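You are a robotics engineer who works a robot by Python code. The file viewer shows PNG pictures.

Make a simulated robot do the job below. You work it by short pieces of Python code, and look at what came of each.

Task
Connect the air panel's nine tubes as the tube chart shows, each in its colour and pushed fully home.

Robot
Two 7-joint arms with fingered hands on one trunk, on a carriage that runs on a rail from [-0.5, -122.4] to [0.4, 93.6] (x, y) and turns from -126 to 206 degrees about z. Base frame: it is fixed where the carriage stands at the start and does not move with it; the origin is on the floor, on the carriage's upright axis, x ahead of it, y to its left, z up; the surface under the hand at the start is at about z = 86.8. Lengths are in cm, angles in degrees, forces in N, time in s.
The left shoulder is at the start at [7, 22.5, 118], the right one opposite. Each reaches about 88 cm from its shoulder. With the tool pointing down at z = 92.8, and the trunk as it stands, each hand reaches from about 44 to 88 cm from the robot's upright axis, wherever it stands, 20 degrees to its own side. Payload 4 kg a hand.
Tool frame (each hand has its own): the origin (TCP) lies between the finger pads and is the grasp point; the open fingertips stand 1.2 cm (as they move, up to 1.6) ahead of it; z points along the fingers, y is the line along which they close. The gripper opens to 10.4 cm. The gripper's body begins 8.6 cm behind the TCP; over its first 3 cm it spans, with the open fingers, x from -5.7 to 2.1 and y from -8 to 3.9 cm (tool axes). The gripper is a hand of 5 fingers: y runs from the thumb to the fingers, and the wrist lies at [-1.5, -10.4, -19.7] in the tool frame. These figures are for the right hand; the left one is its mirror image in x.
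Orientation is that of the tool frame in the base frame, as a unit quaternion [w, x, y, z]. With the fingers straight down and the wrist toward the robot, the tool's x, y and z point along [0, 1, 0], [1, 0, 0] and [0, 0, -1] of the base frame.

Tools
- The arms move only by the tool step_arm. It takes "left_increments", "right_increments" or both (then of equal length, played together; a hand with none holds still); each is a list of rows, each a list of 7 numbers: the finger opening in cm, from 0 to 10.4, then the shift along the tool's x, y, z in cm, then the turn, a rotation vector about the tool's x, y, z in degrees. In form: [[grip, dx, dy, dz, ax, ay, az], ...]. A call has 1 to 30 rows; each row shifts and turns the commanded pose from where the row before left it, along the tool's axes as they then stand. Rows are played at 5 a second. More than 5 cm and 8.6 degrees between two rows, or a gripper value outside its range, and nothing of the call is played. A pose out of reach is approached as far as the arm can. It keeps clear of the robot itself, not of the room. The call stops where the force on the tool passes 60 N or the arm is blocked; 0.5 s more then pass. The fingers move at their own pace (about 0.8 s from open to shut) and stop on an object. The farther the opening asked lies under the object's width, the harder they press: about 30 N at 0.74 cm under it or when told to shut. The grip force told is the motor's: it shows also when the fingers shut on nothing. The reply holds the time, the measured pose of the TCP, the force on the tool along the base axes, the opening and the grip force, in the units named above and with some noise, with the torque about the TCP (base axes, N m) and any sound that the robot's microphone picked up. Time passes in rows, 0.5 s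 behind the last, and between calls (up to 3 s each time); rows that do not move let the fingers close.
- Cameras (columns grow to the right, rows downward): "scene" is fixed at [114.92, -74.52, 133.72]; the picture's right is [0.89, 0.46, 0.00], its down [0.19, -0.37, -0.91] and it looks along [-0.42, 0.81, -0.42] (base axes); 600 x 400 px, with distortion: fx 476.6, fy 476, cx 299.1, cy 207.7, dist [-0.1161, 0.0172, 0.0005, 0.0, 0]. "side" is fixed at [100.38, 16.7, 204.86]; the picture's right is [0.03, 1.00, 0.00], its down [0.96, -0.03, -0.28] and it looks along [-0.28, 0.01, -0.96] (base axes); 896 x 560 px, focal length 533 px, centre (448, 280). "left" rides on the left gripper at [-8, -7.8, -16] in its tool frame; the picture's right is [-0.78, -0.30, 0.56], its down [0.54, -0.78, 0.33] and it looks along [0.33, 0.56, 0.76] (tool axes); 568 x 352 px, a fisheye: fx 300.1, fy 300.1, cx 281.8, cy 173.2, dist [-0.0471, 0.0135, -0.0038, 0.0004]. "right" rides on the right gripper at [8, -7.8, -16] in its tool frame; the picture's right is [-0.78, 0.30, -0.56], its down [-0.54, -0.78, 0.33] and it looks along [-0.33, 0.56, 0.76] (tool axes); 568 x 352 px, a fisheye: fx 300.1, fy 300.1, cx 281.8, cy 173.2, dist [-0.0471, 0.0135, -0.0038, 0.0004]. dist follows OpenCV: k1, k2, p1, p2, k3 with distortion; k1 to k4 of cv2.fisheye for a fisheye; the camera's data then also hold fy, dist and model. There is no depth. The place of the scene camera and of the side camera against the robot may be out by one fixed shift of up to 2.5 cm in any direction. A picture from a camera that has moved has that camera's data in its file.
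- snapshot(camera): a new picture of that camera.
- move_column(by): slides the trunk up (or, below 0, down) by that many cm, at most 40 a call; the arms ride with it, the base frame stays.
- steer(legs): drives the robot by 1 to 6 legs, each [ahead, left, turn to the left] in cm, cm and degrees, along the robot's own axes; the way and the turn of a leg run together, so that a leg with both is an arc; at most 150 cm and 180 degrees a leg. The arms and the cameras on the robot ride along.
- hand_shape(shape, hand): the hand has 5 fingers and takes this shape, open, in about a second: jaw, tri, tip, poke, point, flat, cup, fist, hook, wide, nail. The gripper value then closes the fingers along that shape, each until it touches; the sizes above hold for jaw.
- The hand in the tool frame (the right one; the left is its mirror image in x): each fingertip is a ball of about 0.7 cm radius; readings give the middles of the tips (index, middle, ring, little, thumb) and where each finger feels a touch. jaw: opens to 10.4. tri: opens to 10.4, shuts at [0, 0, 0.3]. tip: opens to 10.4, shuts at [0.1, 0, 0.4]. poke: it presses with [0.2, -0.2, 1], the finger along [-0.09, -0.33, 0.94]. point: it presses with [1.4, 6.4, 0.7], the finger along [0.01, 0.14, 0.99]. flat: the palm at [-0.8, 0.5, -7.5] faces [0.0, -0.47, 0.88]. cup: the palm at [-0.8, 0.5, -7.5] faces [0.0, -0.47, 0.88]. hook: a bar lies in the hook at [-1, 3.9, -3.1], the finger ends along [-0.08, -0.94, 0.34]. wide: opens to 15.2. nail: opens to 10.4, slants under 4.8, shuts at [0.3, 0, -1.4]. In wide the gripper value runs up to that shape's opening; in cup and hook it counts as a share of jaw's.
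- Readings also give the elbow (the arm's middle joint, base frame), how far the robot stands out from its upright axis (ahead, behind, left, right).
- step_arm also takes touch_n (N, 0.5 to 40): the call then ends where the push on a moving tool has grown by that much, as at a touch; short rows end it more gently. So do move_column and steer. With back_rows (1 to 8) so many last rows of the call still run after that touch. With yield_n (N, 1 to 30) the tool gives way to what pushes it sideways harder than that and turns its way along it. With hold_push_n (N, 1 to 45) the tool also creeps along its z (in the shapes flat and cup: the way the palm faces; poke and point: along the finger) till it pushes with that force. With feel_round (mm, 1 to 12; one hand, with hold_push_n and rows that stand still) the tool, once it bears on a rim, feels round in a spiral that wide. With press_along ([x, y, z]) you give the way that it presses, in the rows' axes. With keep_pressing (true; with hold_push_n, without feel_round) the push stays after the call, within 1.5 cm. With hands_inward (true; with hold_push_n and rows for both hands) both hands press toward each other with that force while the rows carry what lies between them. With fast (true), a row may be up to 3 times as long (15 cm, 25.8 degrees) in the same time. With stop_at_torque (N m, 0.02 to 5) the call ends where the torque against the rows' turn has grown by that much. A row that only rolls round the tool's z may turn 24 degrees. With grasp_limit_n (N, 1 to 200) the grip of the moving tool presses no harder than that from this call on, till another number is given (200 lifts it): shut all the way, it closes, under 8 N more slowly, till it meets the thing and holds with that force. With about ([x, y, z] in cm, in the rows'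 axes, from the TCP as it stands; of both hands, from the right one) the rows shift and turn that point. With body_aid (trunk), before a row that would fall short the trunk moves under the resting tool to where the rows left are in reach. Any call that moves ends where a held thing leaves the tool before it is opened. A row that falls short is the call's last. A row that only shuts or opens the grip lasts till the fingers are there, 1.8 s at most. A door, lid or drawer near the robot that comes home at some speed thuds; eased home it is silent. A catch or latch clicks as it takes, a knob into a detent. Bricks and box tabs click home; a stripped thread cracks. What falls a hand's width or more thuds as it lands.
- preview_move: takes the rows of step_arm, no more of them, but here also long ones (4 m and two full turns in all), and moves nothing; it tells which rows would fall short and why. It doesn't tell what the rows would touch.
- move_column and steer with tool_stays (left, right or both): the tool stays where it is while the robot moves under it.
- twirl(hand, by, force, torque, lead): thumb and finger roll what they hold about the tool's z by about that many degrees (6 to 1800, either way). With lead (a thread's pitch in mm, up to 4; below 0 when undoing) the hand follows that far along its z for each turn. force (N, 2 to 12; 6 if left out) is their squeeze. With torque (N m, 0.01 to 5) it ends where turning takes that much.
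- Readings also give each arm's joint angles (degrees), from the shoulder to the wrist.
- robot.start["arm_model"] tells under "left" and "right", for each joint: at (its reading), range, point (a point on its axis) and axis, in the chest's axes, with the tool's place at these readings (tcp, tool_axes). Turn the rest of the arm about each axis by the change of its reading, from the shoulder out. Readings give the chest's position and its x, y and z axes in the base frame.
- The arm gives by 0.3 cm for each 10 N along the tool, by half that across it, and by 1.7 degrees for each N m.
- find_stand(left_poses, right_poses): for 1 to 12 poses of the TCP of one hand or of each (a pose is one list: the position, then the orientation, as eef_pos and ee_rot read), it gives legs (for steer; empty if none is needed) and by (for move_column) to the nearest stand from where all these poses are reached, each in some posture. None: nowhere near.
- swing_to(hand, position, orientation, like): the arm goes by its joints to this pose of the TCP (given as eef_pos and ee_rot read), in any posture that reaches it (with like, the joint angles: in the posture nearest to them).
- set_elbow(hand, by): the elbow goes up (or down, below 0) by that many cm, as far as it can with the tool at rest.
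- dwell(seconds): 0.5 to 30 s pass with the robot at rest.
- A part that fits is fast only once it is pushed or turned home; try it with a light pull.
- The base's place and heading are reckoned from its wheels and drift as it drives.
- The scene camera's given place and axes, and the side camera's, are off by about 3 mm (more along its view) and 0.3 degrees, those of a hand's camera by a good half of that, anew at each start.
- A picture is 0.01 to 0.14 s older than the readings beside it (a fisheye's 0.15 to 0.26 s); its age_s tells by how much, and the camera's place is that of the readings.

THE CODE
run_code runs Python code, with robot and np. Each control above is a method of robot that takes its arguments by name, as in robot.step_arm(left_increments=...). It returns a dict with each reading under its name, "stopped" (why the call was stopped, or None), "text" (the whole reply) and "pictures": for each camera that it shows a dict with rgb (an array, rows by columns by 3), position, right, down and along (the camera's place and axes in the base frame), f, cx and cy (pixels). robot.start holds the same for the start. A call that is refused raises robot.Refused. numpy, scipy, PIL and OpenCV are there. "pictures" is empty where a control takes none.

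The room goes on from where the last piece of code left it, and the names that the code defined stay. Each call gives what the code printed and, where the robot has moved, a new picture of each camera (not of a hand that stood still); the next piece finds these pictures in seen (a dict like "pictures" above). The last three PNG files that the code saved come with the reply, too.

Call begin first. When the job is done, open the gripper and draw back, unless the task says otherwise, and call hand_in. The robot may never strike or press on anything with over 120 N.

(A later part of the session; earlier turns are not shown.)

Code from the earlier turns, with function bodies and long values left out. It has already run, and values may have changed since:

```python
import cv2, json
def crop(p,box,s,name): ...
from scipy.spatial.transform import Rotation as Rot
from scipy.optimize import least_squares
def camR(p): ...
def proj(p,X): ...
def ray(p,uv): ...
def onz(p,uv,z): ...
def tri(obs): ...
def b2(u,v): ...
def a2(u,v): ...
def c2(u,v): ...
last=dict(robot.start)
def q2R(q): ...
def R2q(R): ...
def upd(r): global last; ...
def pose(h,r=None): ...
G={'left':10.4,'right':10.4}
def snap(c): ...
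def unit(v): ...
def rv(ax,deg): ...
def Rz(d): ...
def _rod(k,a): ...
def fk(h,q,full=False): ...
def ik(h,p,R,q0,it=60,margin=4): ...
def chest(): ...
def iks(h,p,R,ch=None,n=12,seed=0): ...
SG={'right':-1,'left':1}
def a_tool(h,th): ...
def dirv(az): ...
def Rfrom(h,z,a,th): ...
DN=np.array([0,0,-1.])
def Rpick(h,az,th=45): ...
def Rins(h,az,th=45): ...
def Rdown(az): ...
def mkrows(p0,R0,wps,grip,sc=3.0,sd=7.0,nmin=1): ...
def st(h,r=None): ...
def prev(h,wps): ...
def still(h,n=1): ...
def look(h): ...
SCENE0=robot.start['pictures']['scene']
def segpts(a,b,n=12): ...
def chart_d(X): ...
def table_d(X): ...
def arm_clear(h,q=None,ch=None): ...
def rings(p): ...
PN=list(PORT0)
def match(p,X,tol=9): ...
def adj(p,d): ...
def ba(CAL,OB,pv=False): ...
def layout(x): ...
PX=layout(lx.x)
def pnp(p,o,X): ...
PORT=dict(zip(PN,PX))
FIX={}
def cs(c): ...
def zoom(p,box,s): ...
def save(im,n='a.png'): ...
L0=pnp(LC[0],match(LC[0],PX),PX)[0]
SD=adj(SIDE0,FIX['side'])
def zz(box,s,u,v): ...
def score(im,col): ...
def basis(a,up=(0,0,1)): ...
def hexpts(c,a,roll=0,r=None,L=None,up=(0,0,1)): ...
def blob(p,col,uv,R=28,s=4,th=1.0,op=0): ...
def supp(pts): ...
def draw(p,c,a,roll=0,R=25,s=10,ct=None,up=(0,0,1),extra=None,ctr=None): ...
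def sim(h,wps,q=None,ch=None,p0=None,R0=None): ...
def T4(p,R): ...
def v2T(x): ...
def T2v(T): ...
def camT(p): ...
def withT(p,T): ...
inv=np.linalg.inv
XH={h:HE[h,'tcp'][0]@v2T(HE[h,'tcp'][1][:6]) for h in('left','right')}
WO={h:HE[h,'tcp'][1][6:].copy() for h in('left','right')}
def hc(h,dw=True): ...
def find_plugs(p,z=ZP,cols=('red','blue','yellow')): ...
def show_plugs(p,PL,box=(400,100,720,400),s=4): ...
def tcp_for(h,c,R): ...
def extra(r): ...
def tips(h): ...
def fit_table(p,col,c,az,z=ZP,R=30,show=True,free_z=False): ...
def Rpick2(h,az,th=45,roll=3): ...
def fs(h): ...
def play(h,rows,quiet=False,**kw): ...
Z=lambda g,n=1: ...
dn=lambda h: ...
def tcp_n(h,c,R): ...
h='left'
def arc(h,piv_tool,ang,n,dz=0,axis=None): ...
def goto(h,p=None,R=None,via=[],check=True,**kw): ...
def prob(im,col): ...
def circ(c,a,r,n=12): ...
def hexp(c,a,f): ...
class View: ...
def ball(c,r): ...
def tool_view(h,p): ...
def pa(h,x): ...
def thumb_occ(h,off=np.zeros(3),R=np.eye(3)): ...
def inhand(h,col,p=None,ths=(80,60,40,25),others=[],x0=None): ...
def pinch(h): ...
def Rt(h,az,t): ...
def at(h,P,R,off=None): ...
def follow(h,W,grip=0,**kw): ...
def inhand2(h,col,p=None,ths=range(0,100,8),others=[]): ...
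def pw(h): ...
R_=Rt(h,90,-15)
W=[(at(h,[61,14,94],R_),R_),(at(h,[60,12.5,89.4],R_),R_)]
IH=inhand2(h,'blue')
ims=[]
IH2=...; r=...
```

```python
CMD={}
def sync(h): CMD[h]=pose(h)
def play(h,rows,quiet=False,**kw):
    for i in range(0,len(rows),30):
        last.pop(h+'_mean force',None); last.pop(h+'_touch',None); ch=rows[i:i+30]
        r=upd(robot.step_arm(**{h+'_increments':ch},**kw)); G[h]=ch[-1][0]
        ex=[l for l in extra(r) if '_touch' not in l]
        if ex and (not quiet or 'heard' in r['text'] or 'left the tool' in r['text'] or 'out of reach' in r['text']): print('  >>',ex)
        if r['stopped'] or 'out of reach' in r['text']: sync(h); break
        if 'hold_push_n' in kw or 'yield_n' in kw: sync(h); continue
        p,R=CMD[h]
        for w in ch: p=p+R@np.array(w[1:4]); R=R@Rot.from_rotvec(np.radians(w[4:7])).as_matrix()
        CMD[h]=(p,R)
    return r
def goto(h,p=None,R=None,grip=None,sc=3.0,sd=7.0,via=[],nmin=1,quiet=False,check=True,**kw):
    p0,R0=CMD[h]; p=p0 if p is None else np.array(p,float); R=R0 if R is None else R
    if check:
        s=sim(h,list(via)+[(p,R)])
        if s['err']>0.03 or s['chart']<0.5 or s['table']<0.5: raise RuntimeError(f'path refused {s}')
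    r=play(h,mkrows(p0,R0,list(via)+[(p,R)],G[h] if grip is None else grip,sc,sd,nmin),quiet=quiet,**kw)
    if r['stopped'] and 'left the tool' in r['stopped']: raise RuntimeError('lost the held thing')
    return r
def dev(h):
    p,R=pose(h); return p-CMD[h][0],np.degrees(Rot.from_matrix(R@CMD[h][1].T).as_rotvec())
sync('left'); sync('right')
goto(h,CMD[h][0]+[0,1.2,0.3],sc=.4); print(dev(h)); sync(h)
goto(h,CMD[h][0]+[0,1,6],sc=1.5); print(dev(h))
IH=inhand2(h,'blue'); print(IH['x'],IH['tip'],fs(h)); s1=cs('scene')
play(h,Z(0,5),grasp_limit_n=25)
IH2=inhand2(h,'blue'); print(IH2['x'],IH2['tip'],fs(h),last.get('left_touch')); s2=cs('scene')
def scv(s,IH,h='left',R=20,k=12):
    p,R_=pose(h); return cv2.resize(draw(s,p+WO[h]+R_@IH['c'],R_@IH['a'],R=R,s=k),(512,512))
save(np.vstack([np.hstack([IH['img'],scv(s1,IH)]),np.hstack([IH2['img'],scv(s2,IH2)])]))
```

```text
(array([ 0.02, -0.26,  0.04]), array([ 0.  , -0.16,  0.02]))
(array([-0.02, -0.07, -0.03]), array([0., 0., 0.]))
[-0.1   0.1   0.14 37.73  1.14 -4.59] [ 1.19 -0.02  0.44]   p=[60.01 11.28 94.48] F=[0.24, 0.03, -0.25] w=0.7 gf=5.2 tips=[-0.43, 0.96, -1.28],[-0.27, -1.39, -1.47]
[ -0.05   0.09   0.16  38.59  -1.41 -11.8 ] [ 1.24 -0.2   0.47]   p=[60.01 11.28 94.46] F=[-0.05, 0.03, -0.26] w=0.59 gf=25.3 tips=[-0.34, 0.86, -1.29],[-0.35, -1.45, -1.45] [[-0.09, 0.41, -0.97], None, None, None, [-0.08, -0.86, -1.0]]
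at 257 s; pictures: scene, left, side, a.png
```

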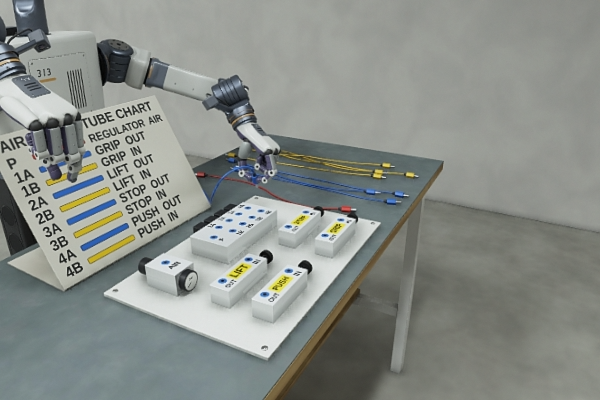

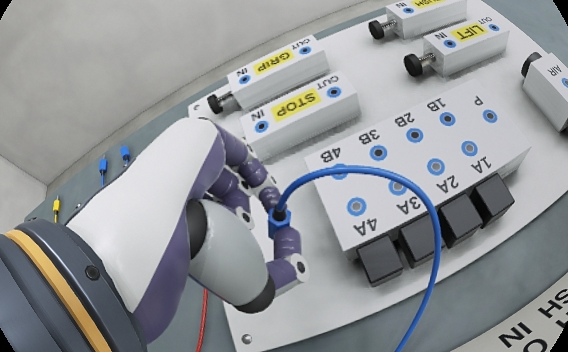

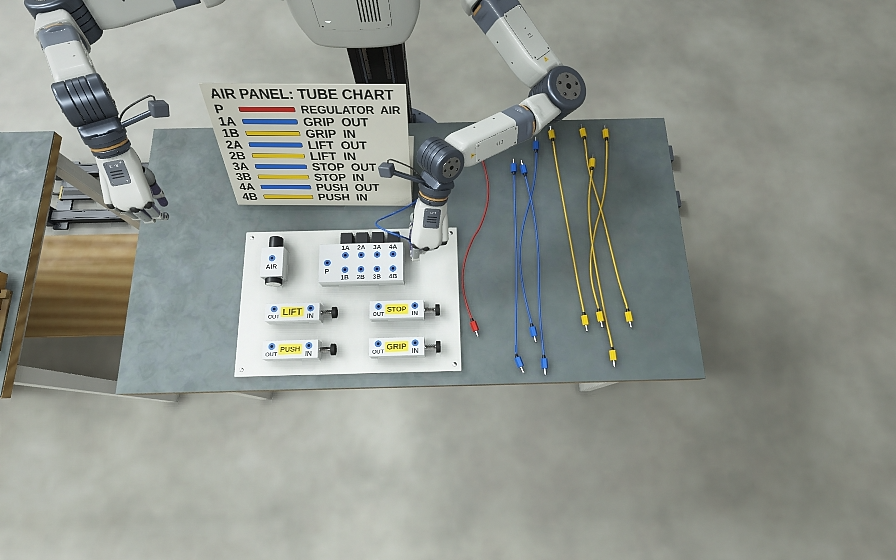

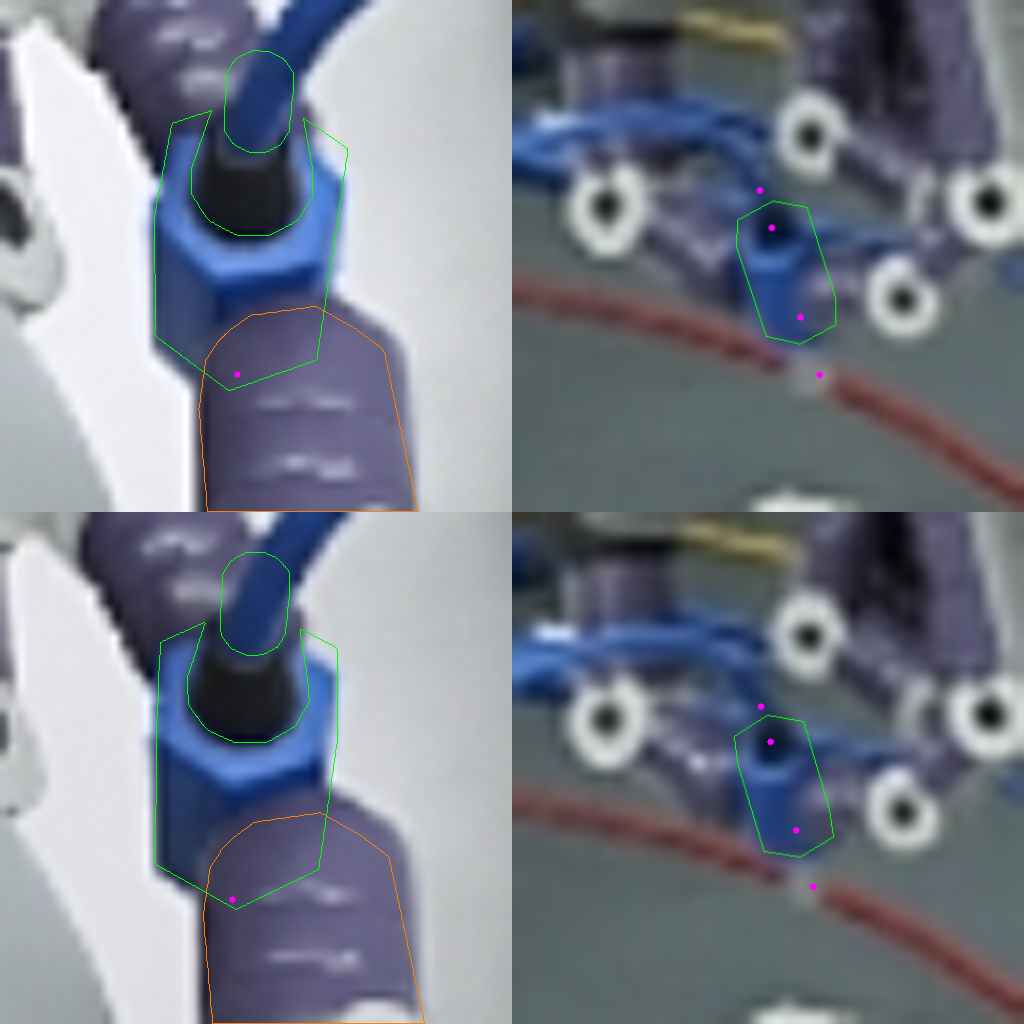

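```python
def locate(h,p=None,tol=7,exclude=()):
    p=p or hc(h); o=[(i,u) for i,u in match(p,PX,tol) if PN[i] not in exclude]
    for it in range(3):
        I=[i for i,_ in o]; U=np.array([u for _,u in o]).reshape(-1,2)
        def f(d): return np.r_[(proj(adj(p,d),PX[I])-U).ravel()/0.12,d[:3]/0.25,d[3:]/0.2]
        if not o: return p,0,0
        s=least_squares(f,np.zeros(6),loss='soft_l1'); e=np.linalg.norm(s.fun[:-6].reshape(-1,2),axis=1)*.12
        if e.max()<0.5: break
        o=[x for x,ee in zip(o,e) if ee<max(0.5,e.max()*0.7)]
    return adj(p,s.x),len(o),float(np.sqrt(np.mean(e**2)))
def toolT(h,q): return camT(q)@inv(XH[h])
def Rvert(h,a,az,extra=0):
    "orientation with tool vector a pointing down, lean side towards az"
    th=np.degrees(np.arctan2(SG[h]*a[0],a[2])); R=Rt(h,az,-th); v=R@a; ax=np.cross(v,DN)
    return Rot.from_rotvec(ax).as_matrix()@R
IH=IH2; tgt=PORT['1A']; R_=Rvert(h,IH['a'],90); p_=at(h,tgt,R_,IH['tip'])
print(sim(h,[(p_+[0,0,4],R_),(p_-[0,0,1.4],R_)]))
goto(h,p_+[0,0,1.0],R_,via=[(p_+[0,0,4],R_)],sc=1.5,sd=5)
p=hc(h); q,n,e=locate(h,p); IH=inhand2(h,'blue',p=p); T=toolT(h,q)
print(n,e,IH['x'],'tip-port',T[:3,:3]@IH['tip']+T[:3,3]-tgt,'axis',T[:3,:3]@IH['a'],q['position']-p['position'],dev(h),arm_clear(h))
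s=cs('scene'); cw=T[:3,:3]@IH['c']+T[:3,3]
save(np.hstack([IH['img'],cv2.resize(draw(s,cw,T[:3,:3]@IH['a'],R=25,s=10,extra=[tgt]),(512,512)),cv2.resize(draw(q,cw,T[:3,:3]@IH['a'],R=50,s=5,extra=[tgt]),(512,512))]))
```

```text
{'err': 0.0, 'lim': 39, 'chart': 2.7, 'table': 6.4, 'q': array([ 52.,  24., -61.,  95.,  36., -53.,  77.])}
9 0.1839763242840225 [  0.08  -0.26  -0.04  28.51 -10.24  -3.97] tip-port [-0.82 -0.71  0.96] axis [-0.16 -0.17 -0.97] [-0.06 -0.03  0.1 ] (array([-0.17,  0.07, -0.13]), array([ 0.18,  0.28, -0.03])) (3.8, 7.5)
at 260 s; pictures: scene, left, side, a.png
```

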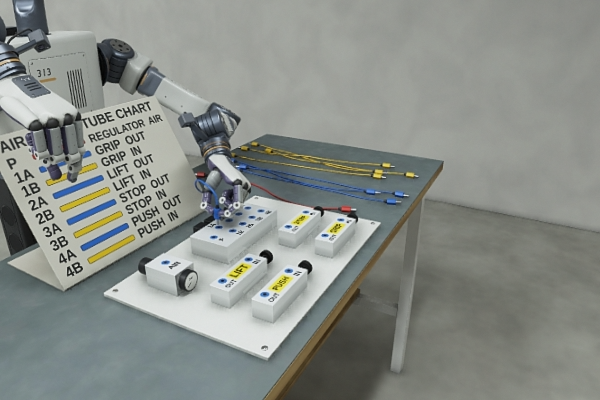

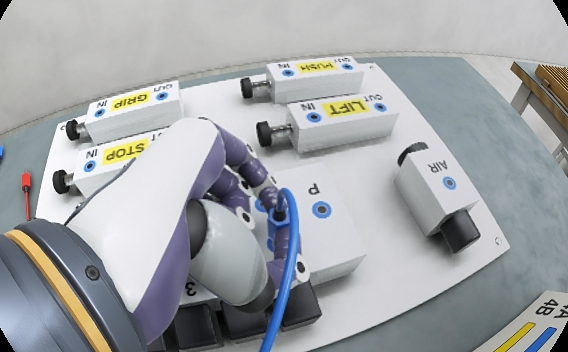

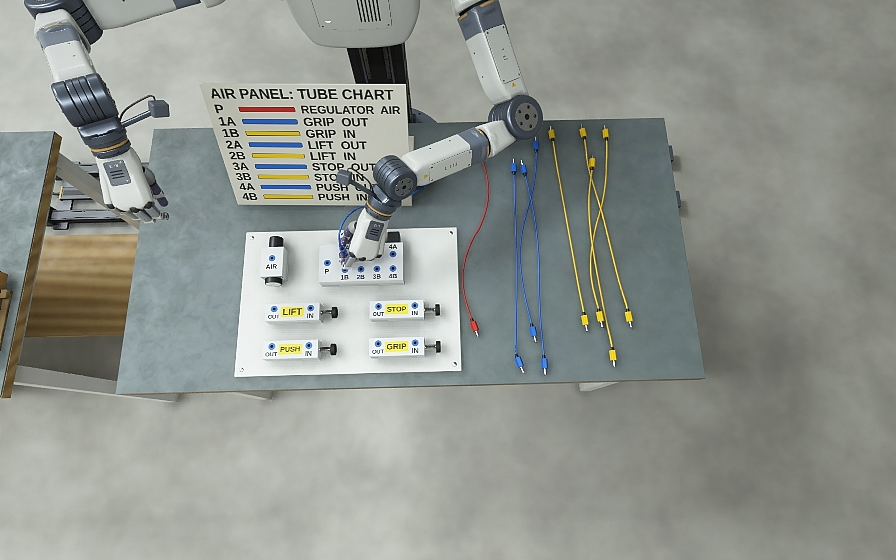

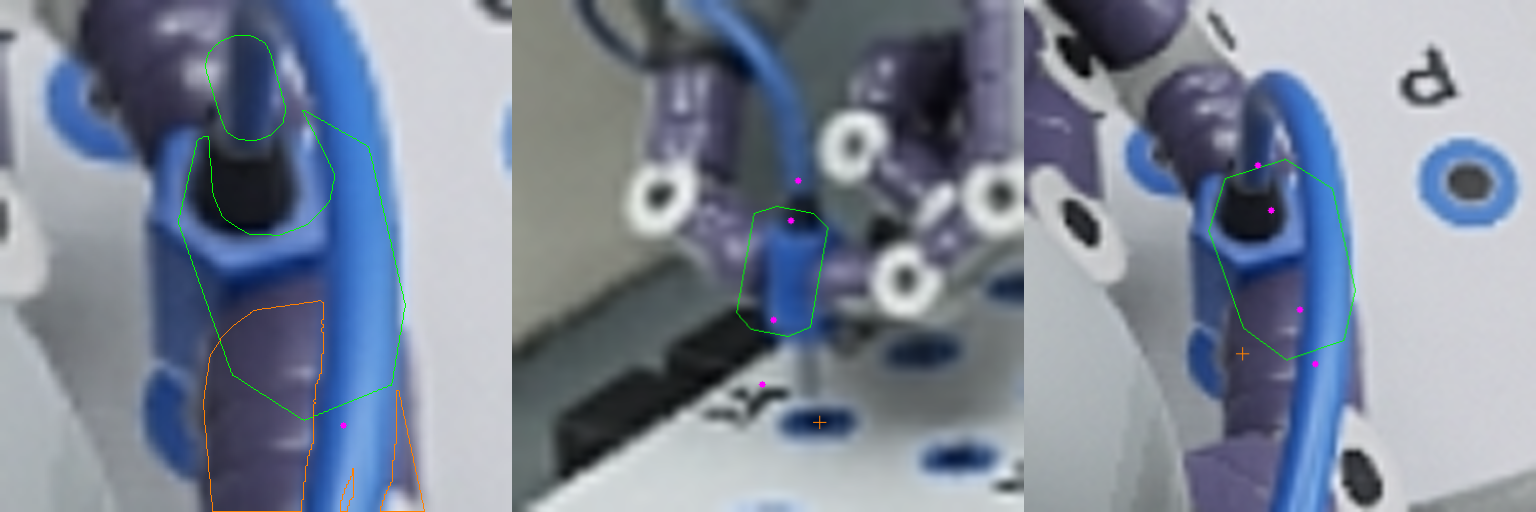

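```python
IH=IH2
def tipw(h,IH,T): return T[:3,:3]@IH['tip']+T[:3,3]
d=tipw(h,IH,T)-tgt; print(d)
goto(h,CMD[h][0]-[d[0],d[1],0.5],sc=.3)
def check(h,IH,tgt,cams=('scene',)):
    p=hc(h); q,n,e=locate(h,p); T=toolT(h,q); d=tipw(h,IH,T)-tgt; cw=T[:3,:3]@IH['c']+T[:3,3]; aw=T[:3,:3]@IH['a']
    ims=[cv2.resize(draw(q,cw,aw,R=40,s=6,extra=[tgt]),(480,480))]+[cv2.resize(draw(cs(c_),cw,aw,R=16,s=15,extra=[tgt],ctr=proj(adj(SCENE0,FIX['scene']),tgt+[0,0,1.2])[0]),(480,480)) for c_ in cams]
    return d,n,np.hstack(ims)
d,n,im1=check(h,IH,tgt); print(d,n)
z0=CMD[h][0][2]-d[2]
r=goto(h,CMD[h][0]-[d[0],d[1],d[2]+0.9],sc=0.1,touch_n=2); print(fs(h),'depth',z0-pose(h)[0][2])
d,n,im2=check(h,IH,tgt); print(d,n)
save(np.vstack([im1,im2]))
```

```text
[-0.22  0.08  0.98]
[-0.04  0.01  0.53] 8
  >> ["stopped in row 6 (left hand): the force on the tool changed by as much as was asked; the commanded pose now lies on the row's line, as far along as the tool got"]
  p=[60.94 -5.04 92.04] F=[-2.2, 0.5, -0.3] w=0.57 gf=25.0 tips=[-0.27, 1.0, -1.29],[-0.22, -1.26, -1.44] depth -0.1337970516678979
[-0.09 -0.05  0.22] 9
at 264 s; pictures: scene, left, side, a.png
```

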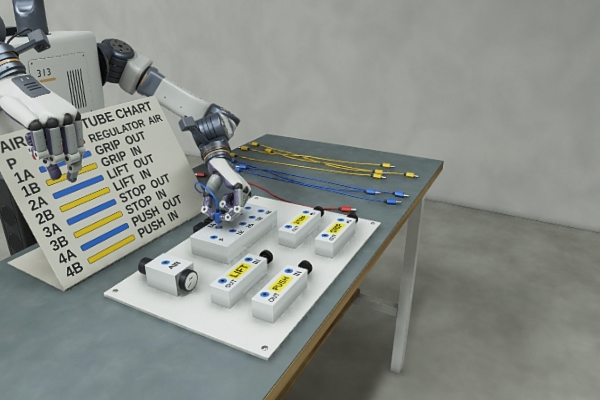

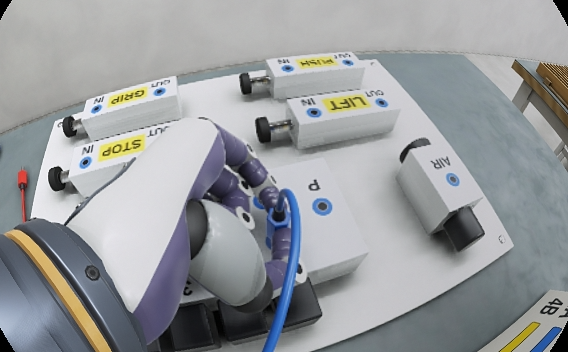

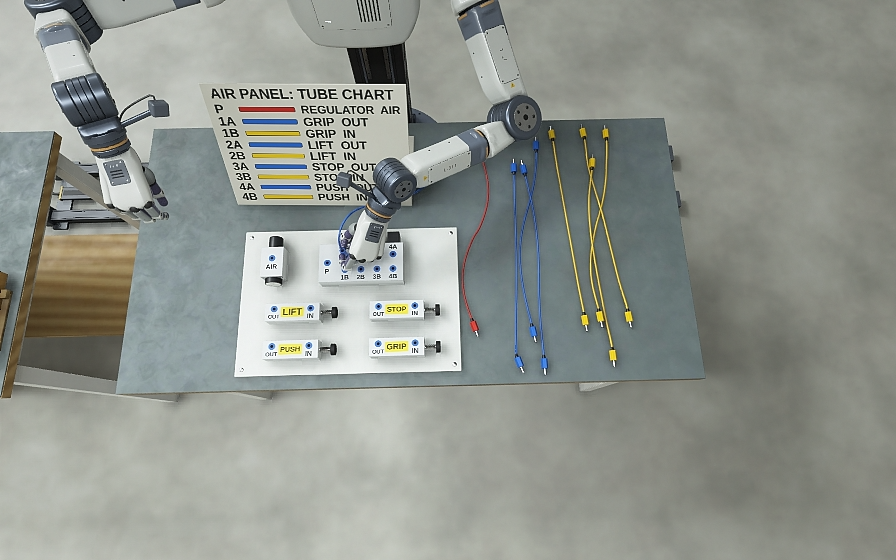

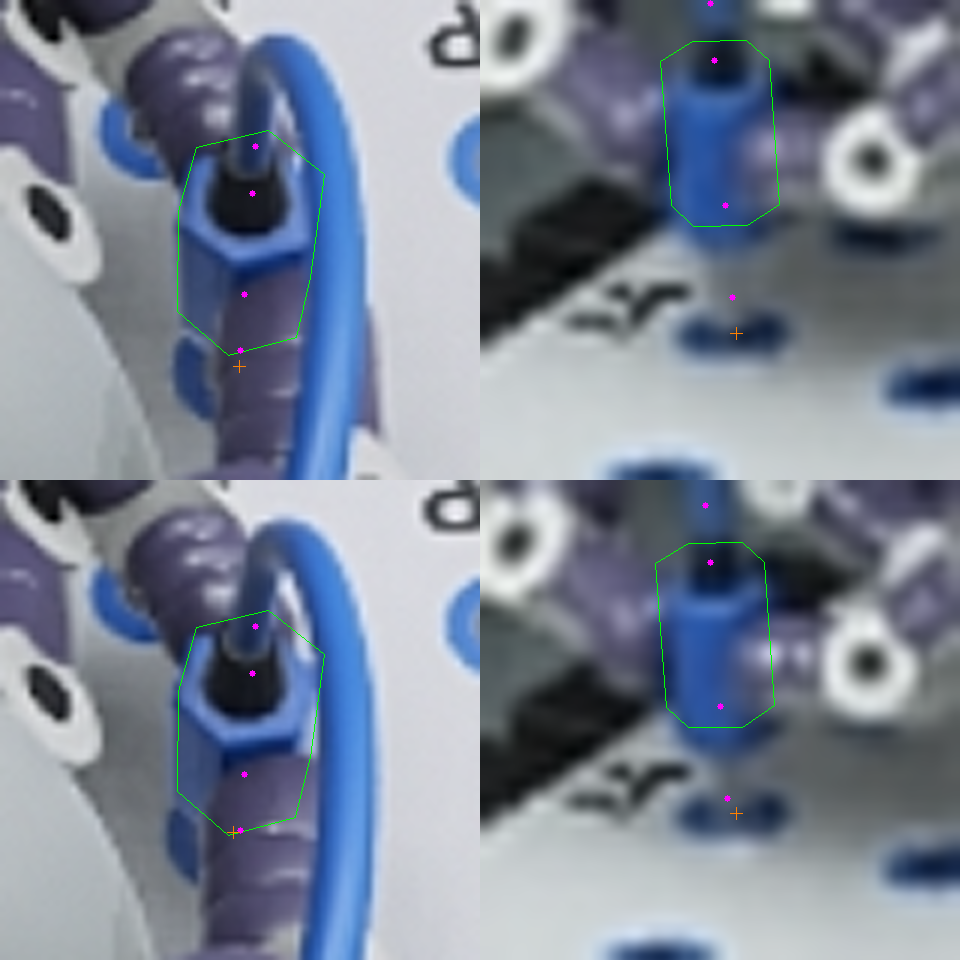

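```python
def mf(h):
    r=upd(robot.dwell(seconds=0.6)); return np.array(r[h+'_mean force'])
print(mf(h),last['left_wrist_torque'])
for i in range(6):
    goto(h,CMD[h][0]-[0,0,0.12],sc=0.12,check=False); F=mf(h); print(i,CMD[h][0],pose(h)[0],F,last['left_wrist_torque'],extra(last))
    if np.linalg.norm(F)>7: break
d,n,im2=check(h,IH,tgt); print(d,n); save(im2)
```

```text
[-2.61  0.2   0.05] [0.01, 0.07, 0.03]
0 [60.94 -5.04 91.92] [60.95 -5.09 92.05] [-3.04  0.44  1.15] [0.03, 0.02, -0.03] ['left_touch: [[0.02, 0.41, -0.88], -, -, -, [0.08, -0.79, -0.93]]']
1 [60.94 -5.04 91.8 ] [60.96 -5.06 92.03] [-3.94 -0.01  2.48] [0.01, 0.05, 0.0] ['left_touch: [[0.0, 0.42, -0.89], -, -, -, [0.13, -0.78, -0.96]]']
2 [60.94 -5.04 91.68] [61.05 -4.98 92.  ] [-4.25  0.41  3.49] [0.02, 0.08, 0.04] ['left_touch: [[-0.04, 0.47, -0.96], -, -, -, [0.14, -0.83, -0.95]]']
3 [60.94 -5.04 91.56] [61.12 -5.1  91.97] [-4.    0.56  2.92] [0.05, 0.04, 0.01] ['left_touch: [[0.01, 0.52, -0.99], -, -, -, [0.16, -0.83, -1.0]]']
4 [60.94 -5.04 91.44] [60.94 -5.01 91.83] [-5.05  0.59  4.13] [0.03, 0.07, 0.01] ['left_touch: [[-0.08, 0.49, -0.96], -, -, -, [0.09, -0.89, -0.95]]']
5 [60.94 -5.04 91.32] [61.08 -5.18 91.7 ] [-5.14  0.95  3.97] [0.02, 0.06, 0.04] ['left_touch: [[-0.14, 0.45, -1.01], -, -, -, [0.1, -0.77, -0.96]]']
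[-0.04 -0.09 -0.18] 9
at 271 s; pictures: scene, left, side, a.png
```

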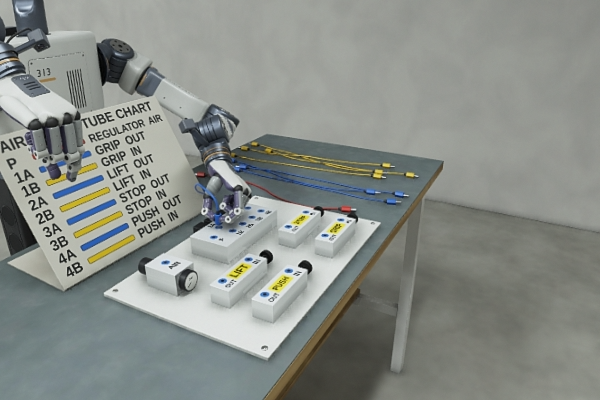

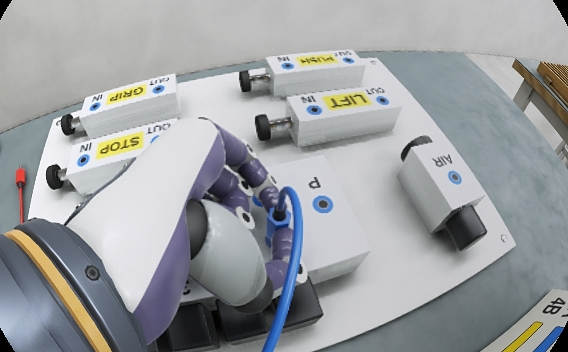

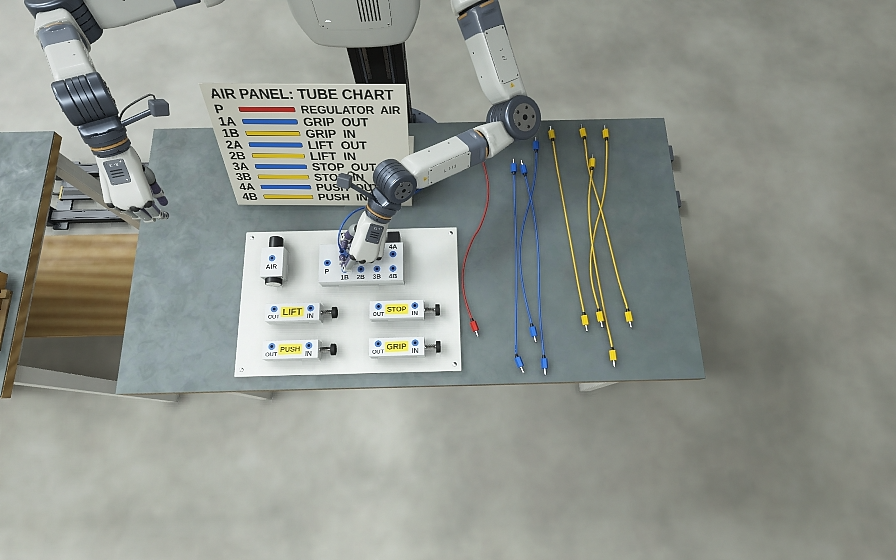

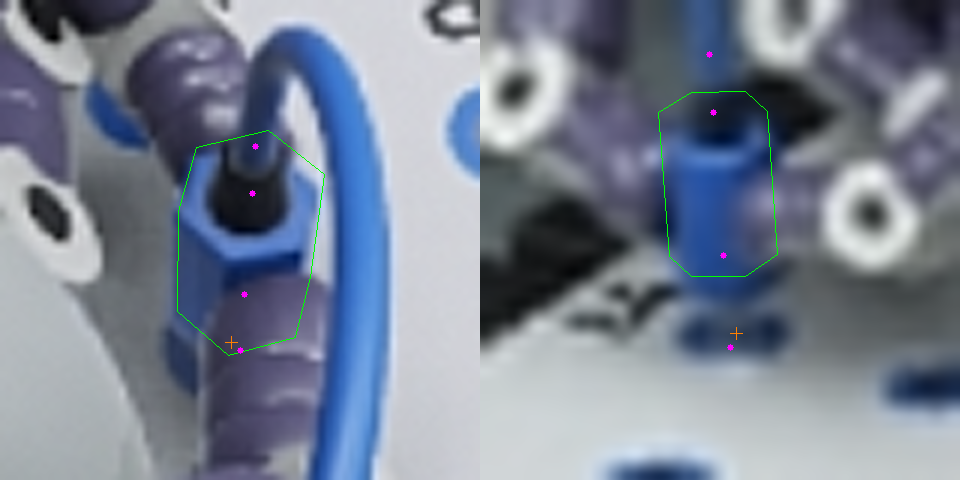

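```python
F=mf(h)
for i in range(8):
    dz=0 if i<2 else 0.12
    goto(h,CMD[h][0]+[0.035*F[0],0.035*F[1],-dz],sc=0.3,check=False); F=mf(h); print(i,CMD[h][0],pose(h)[0],F,last['left_wrist_torque'],extra(last))
    if np.linalg.norm(F)>9: break
d,n,im2=check(h,IH,tgt); print(d,n); save(im2)
```

```text
0 [60.75 -5.01 91.32] [60.99 -4.96 91.54] [-1.23  0.18  2.5 ] [0.03, -0.02, 0.01] ['left_touch: [[0.06, 0.56, -0.88], -, -, -, [-0.06, -0.88, -0.85]]']
1 [60.71 -5.   91.32] [60.99 -4.96 91.53] [-1.37  0.06  2.5 ] [0.07, 0.04, -0.01] ['left_touch: [[-0.05, 0.53, -0.97], -, -, -, [0.0, -0.81, -0.94]]']
2 [60.66 -5.   91.2 ] [61.07 -5.   91.56] [-0.44 -0.5   2.81] [0.01, 0.0, -0.06] ['left_touch: [[-0.04, 0.51, -0.88], -, -, -, [-0.05, -0.82, -0.94]]']
3 [60.64 -5.02 91.08] [61.07 -5.01 91.53] [-0.25 -0.63  3.89] [-0.01, -0.01, 0.0] ['left_touch: [[0.03, 0.49, -0.93], -, -, -, [-0.01, -0.79, -0.85]]']
4 [60.64 -5.04 90.96] [60.96 -5.06 91.47] [-0.48 -0.1   4.97] [0.03, 0.02, 0.05] ['left_touch: [[0.0, 0.54, -0.97], -, -, -, [0.02, -0.81, -0.88]]']
5 [60.62 -5.04 90.84] [60.95 -5.06 91.46] [-0.86 -0.15  5.54] [0.03, 0.02, -0.01] ['left_touch: [[-0.02, 0.54, -0.87], -, -, -, [0.02, -0.79, -0.87]]']
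6 [60.59 -5.05 90.72] [60.91 -5.14 91.44] [-0.58 -0.28  7.81] [0.04, 0.02, -0.01] ['left_touch: [[0.04, 0.54, -0.89], -, -, -, [0.01, -0.86, -0.89]]']
7 [60.57 -5.06 90.6 ] [60.9  -5.15 91.4 ] [1.41 0.   8.04] [0.04, 0.02, -0.03] ['left_touch: [[0.0, 0.53, -0.88], -, -, -, [0.02, -0.81, -0.89]]']
[-0.08 -0.06 -0.57] 8
at 280 s; pictures: scene, left, side, a.png
```

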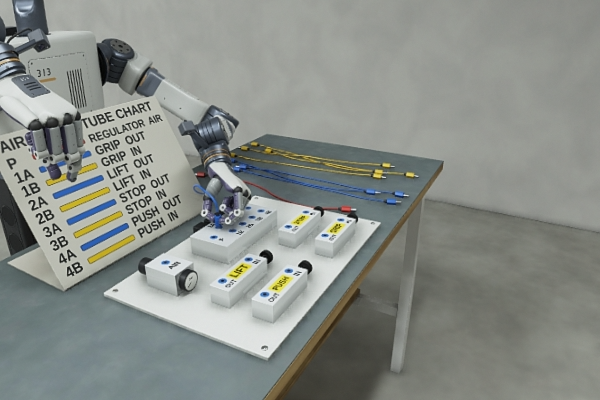

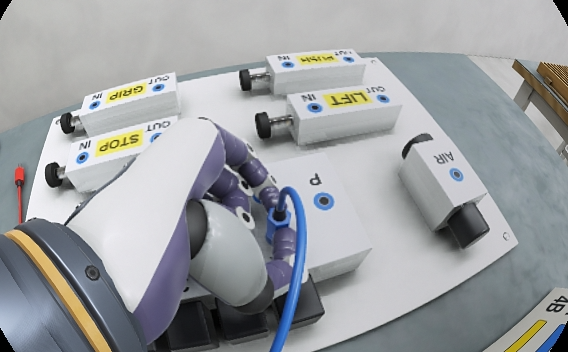

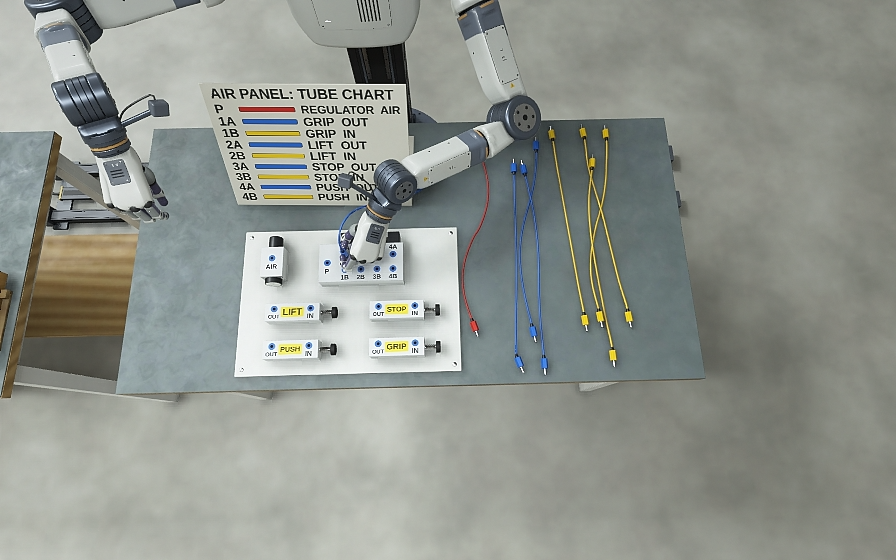

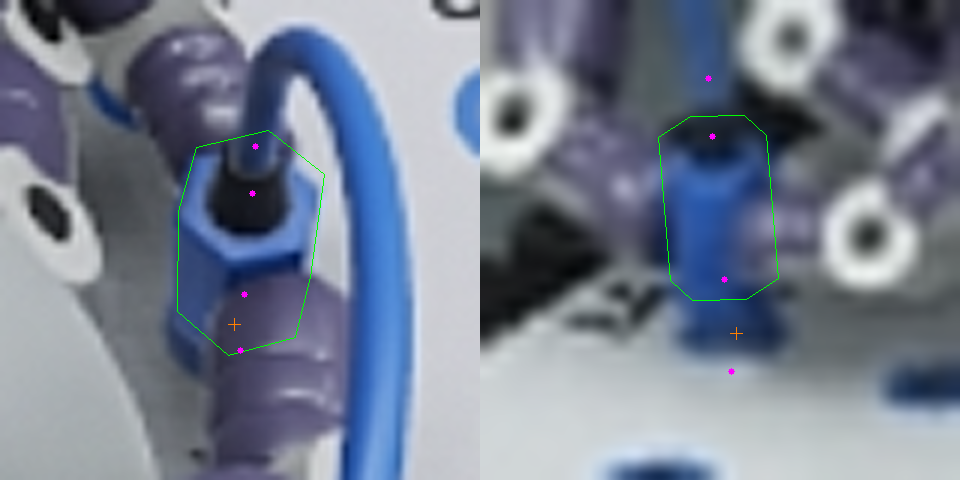

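```python
for i in range(14):
    r=goto(h,CMD[h][0]+[0.04*F[0],0.04*F[1],-0.2],sc=0.4,check=False); F=mf(h); print(i,CMD[h][0],pose(h)[0],F,last['left_wrist_torque'],extra(last),last['left_grip_width'])
    if np.linalg.norm(F)>26 or np.linalg.norm(last['left_wrist_torque'])>0.35 or 'heard' in r['text']: break
d,n,im2=check(h,IH,tgt); print(d,n,dev(h)); save(im2)
```

```text
0 [60.63 -5.06 90.4 ] [60.95 -4.95 91.14] [1.59 0.91 9.66] [0.08, 0.0, -0.01] ['left_touch: [[-0.03, 0.55, -0.92], -, -, -, [-0.11, -0.78, -0.99]]'] 0.66
1 [60.69 -5.02 90.2 ] [60.96 -4.97 91.14] [ 0.6   0.37 11.55] [0.05, 0.01, 0.01] ['left_touch: [[-0.07, 0.4, -0.99], -, -, -, [-0.23, -0.77, -0.92]]'] 0.66
  >> ['heard: snap']
2 [60.71 -5.01 90.  ] [61.15 -4.93 90.8 ] [-1.31  2.05  8.67] [0.09, -0.05, 0.0] ['left_touch: [[-0.08, 0.35, -1.0], -, -, -, [-0.19, -0.91, -1.0]]'] 0.66
[-0.01 -0.01 -1.18] 9 (array([0.43, 0.08, 0.78]), array([-0.18, -0.69, -0.02]))
at 284 s; pictures: scene, left, side, a.png
```

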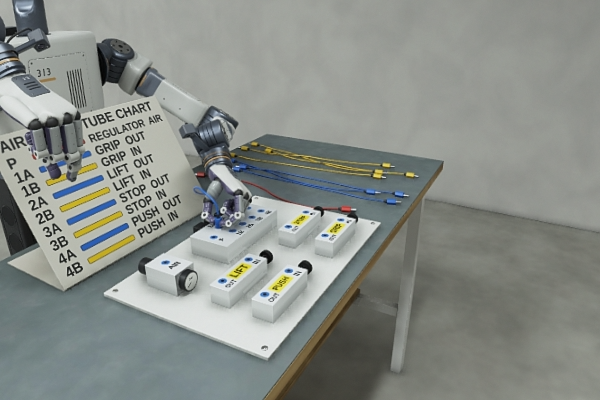

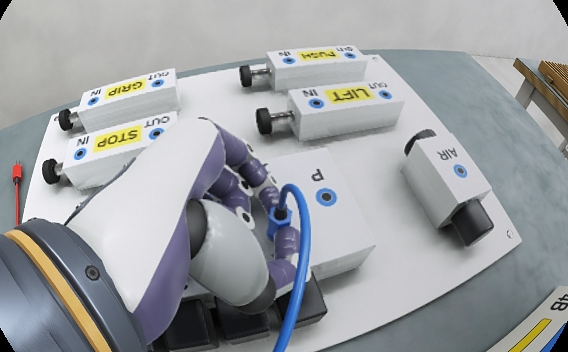

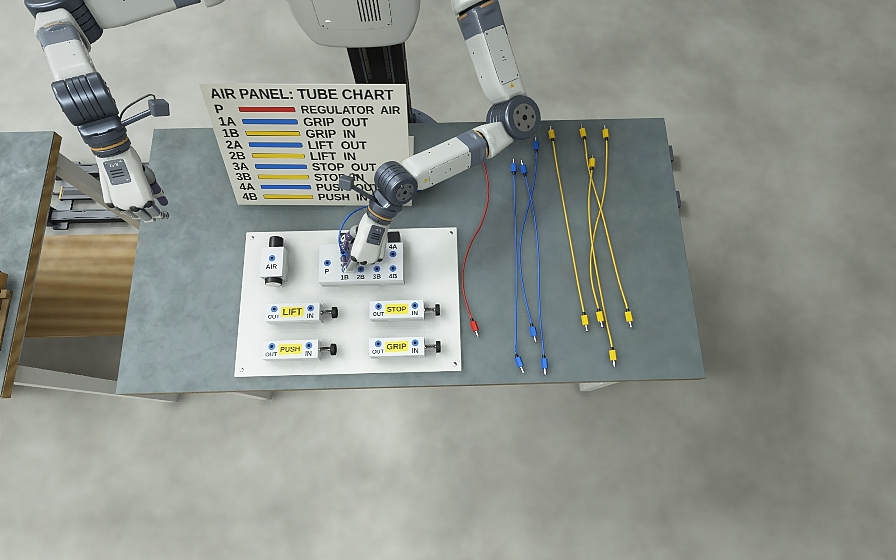

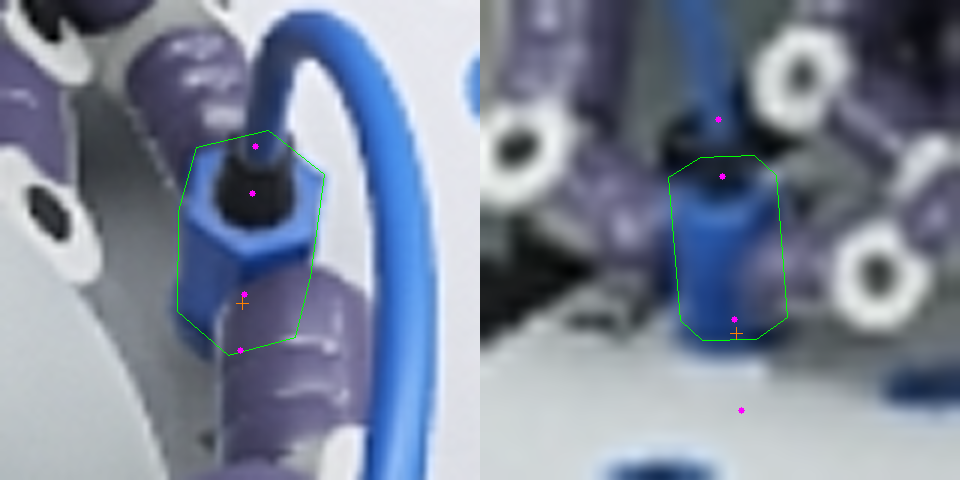

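```python
for i in range(4):
    r=goto(h,CMD[h][0]+[0.04*F[0],0.04*F[1],-0.2],sc=0.4,check=False); F=mf(h); print(i,CMD[h][0],pose(h)[0],F,last['left_wrist_torque'])
    if np.linalg.norm(F)>17 or np.linalg.norm(last['left_wrist_torque'])>0.35: break
d,n,im1=check(h,IH,tgt); print(d,n)
for i in range(10):
    r=goto(h,CMD[h][0]+[0.04*F[0],0.04*F[1],0.3],sc=0.4,check=False); F=mf(h); print(i,CMD[h][0],pose(h)[0],F,last['left_wrist_torque'])
    if F[2]<-3.5: break
d,n,im2=check(h,IH,tgt); print(d,n); save(np.vstack([im1,im2]))
```

```text
0 [60.66 -4.93 89.8 ] [61.11 -4.92 90.77] [ 1.54  0.98 11.14] [0.11, 0.01, -0.01]
1 [60.72 -4.89 89.6 ] [61.1  -4.91 90.76] [ 1.25 -1.19 13.93] [0.1, -0.01, -0.03]
2 [60.77 -4.93 89.4 ] [61.08 -5.02 90.68] [ 0.41  0.15 15.4 ] [0.11, 0.0, 0.0]
3 [60.79 -4.93 89.2 ] [61.08 -5.02 90.65] [-0.47  0.33 19.67] [0.25, 0.0, -0.03]
[-0.02  0.01 -1.24] 9
0 [60.77 -4.91 89.5 ] [61.09 -5.01 90.65] [-1.8  -0.09 15.27] [0.2, -0.03, 0.02]
1 [60.7  -4.92 89.8 ] [61.08 -5.   90.67] [ 1.75 -1.28  9.56] [0.12, 0.0, -0.02]
2 [60.77 -4.97 90.1 ] [61.08 -5.   90.68] [-0.41  0.63  5.57] [0.0, -0.01, -0.02]
3 [60.75 -4.94 90.4 ] [61.08 -5.   90.7 ] [-0.14 -0.06  2.82] [0.01, -0.05, 0.01]
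4 [60.75 -4.95 90.7 ] [61.05 -4.9  90.76] [-0.45  0.17 -1.81] [-0.04, -0.05, 0.04]
5 [60.73 -4.94 91.  ] [60.92 -5.07 90.77] [-1.85  1.51 -7.04] [-0.07, 0.01, 0.02]
[-0.1  -0.06 -0.99] 8
at 296 s; pictures: scene, side, a.png
```

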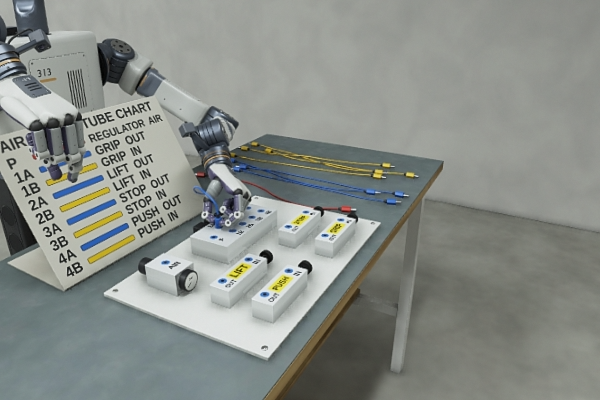

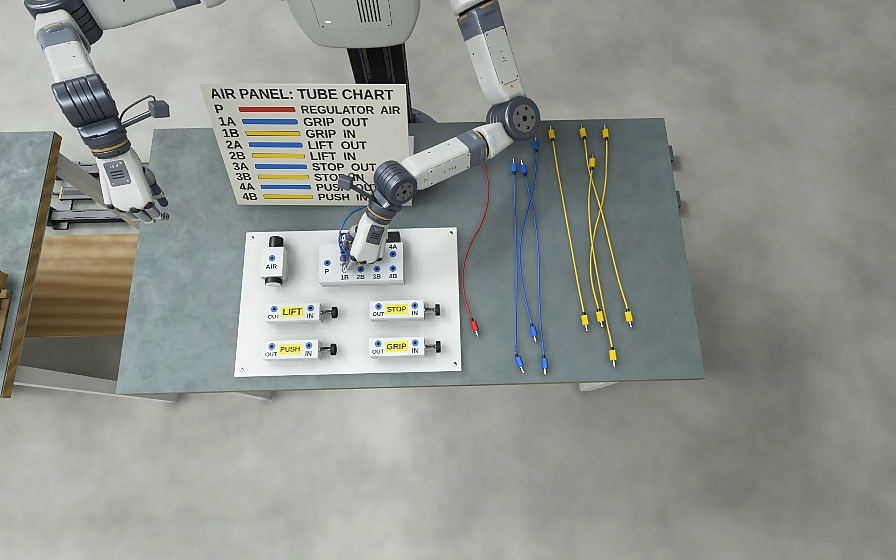

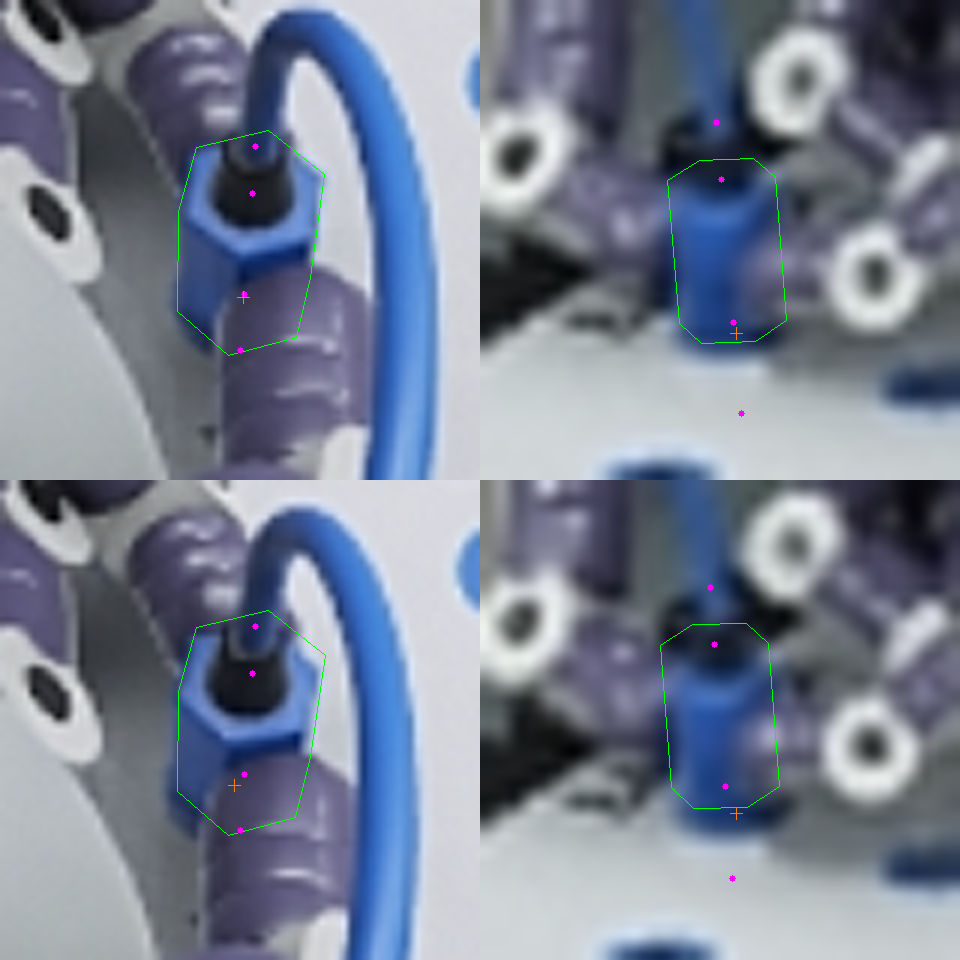

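```python
goto(h,CMD[h][0]+[0.05,0,-0.4],sc=.4,check=False); print(mf(h))
play(h,Z(2.4,2)); print(fs(h)); sync(h)
p,R=CMD[h]
goto(h,p-R[:,2]*5,sc=0.5,touch_n=3); print(fs(h))
goto(h,CMD[h][0]+[3,8,6],sc=1.5); print(fs(h))
goto(h,[62,30,108],Rdown(-20)); 
save(np.hstack([zoom(cs('scene'),(130,110,390,290),3),zoom(cs('side'),(300,120,560,300),3)]))
```

```text
[-0.74  1.35 -0.82]
  p=[60.92 -5.11 90.75] F=[0.07, 0.16, 0.95] w=2.51 gf=0.0 tips=[-0.31, 1.98, -1.34],[-0.3, -2.02, -1.46]
  p=[61.   -1.9  94.52] F=[0.1, 0.2, -0.8] w=2.44 gf=0.0 tips=[-0.31, 1.98, -1.34],[-0.3, -2.02, -1.46]
  p=[ 63.95   6.01 100.64] F=[-0.3, 0.3, -0.5] w=2.44 gf=0.1 tips=[-0.31, 1.98, -1.34],[-0.3, -2.02, -1.46]
at 305 s; pictures: scene, left, side, a.png
```

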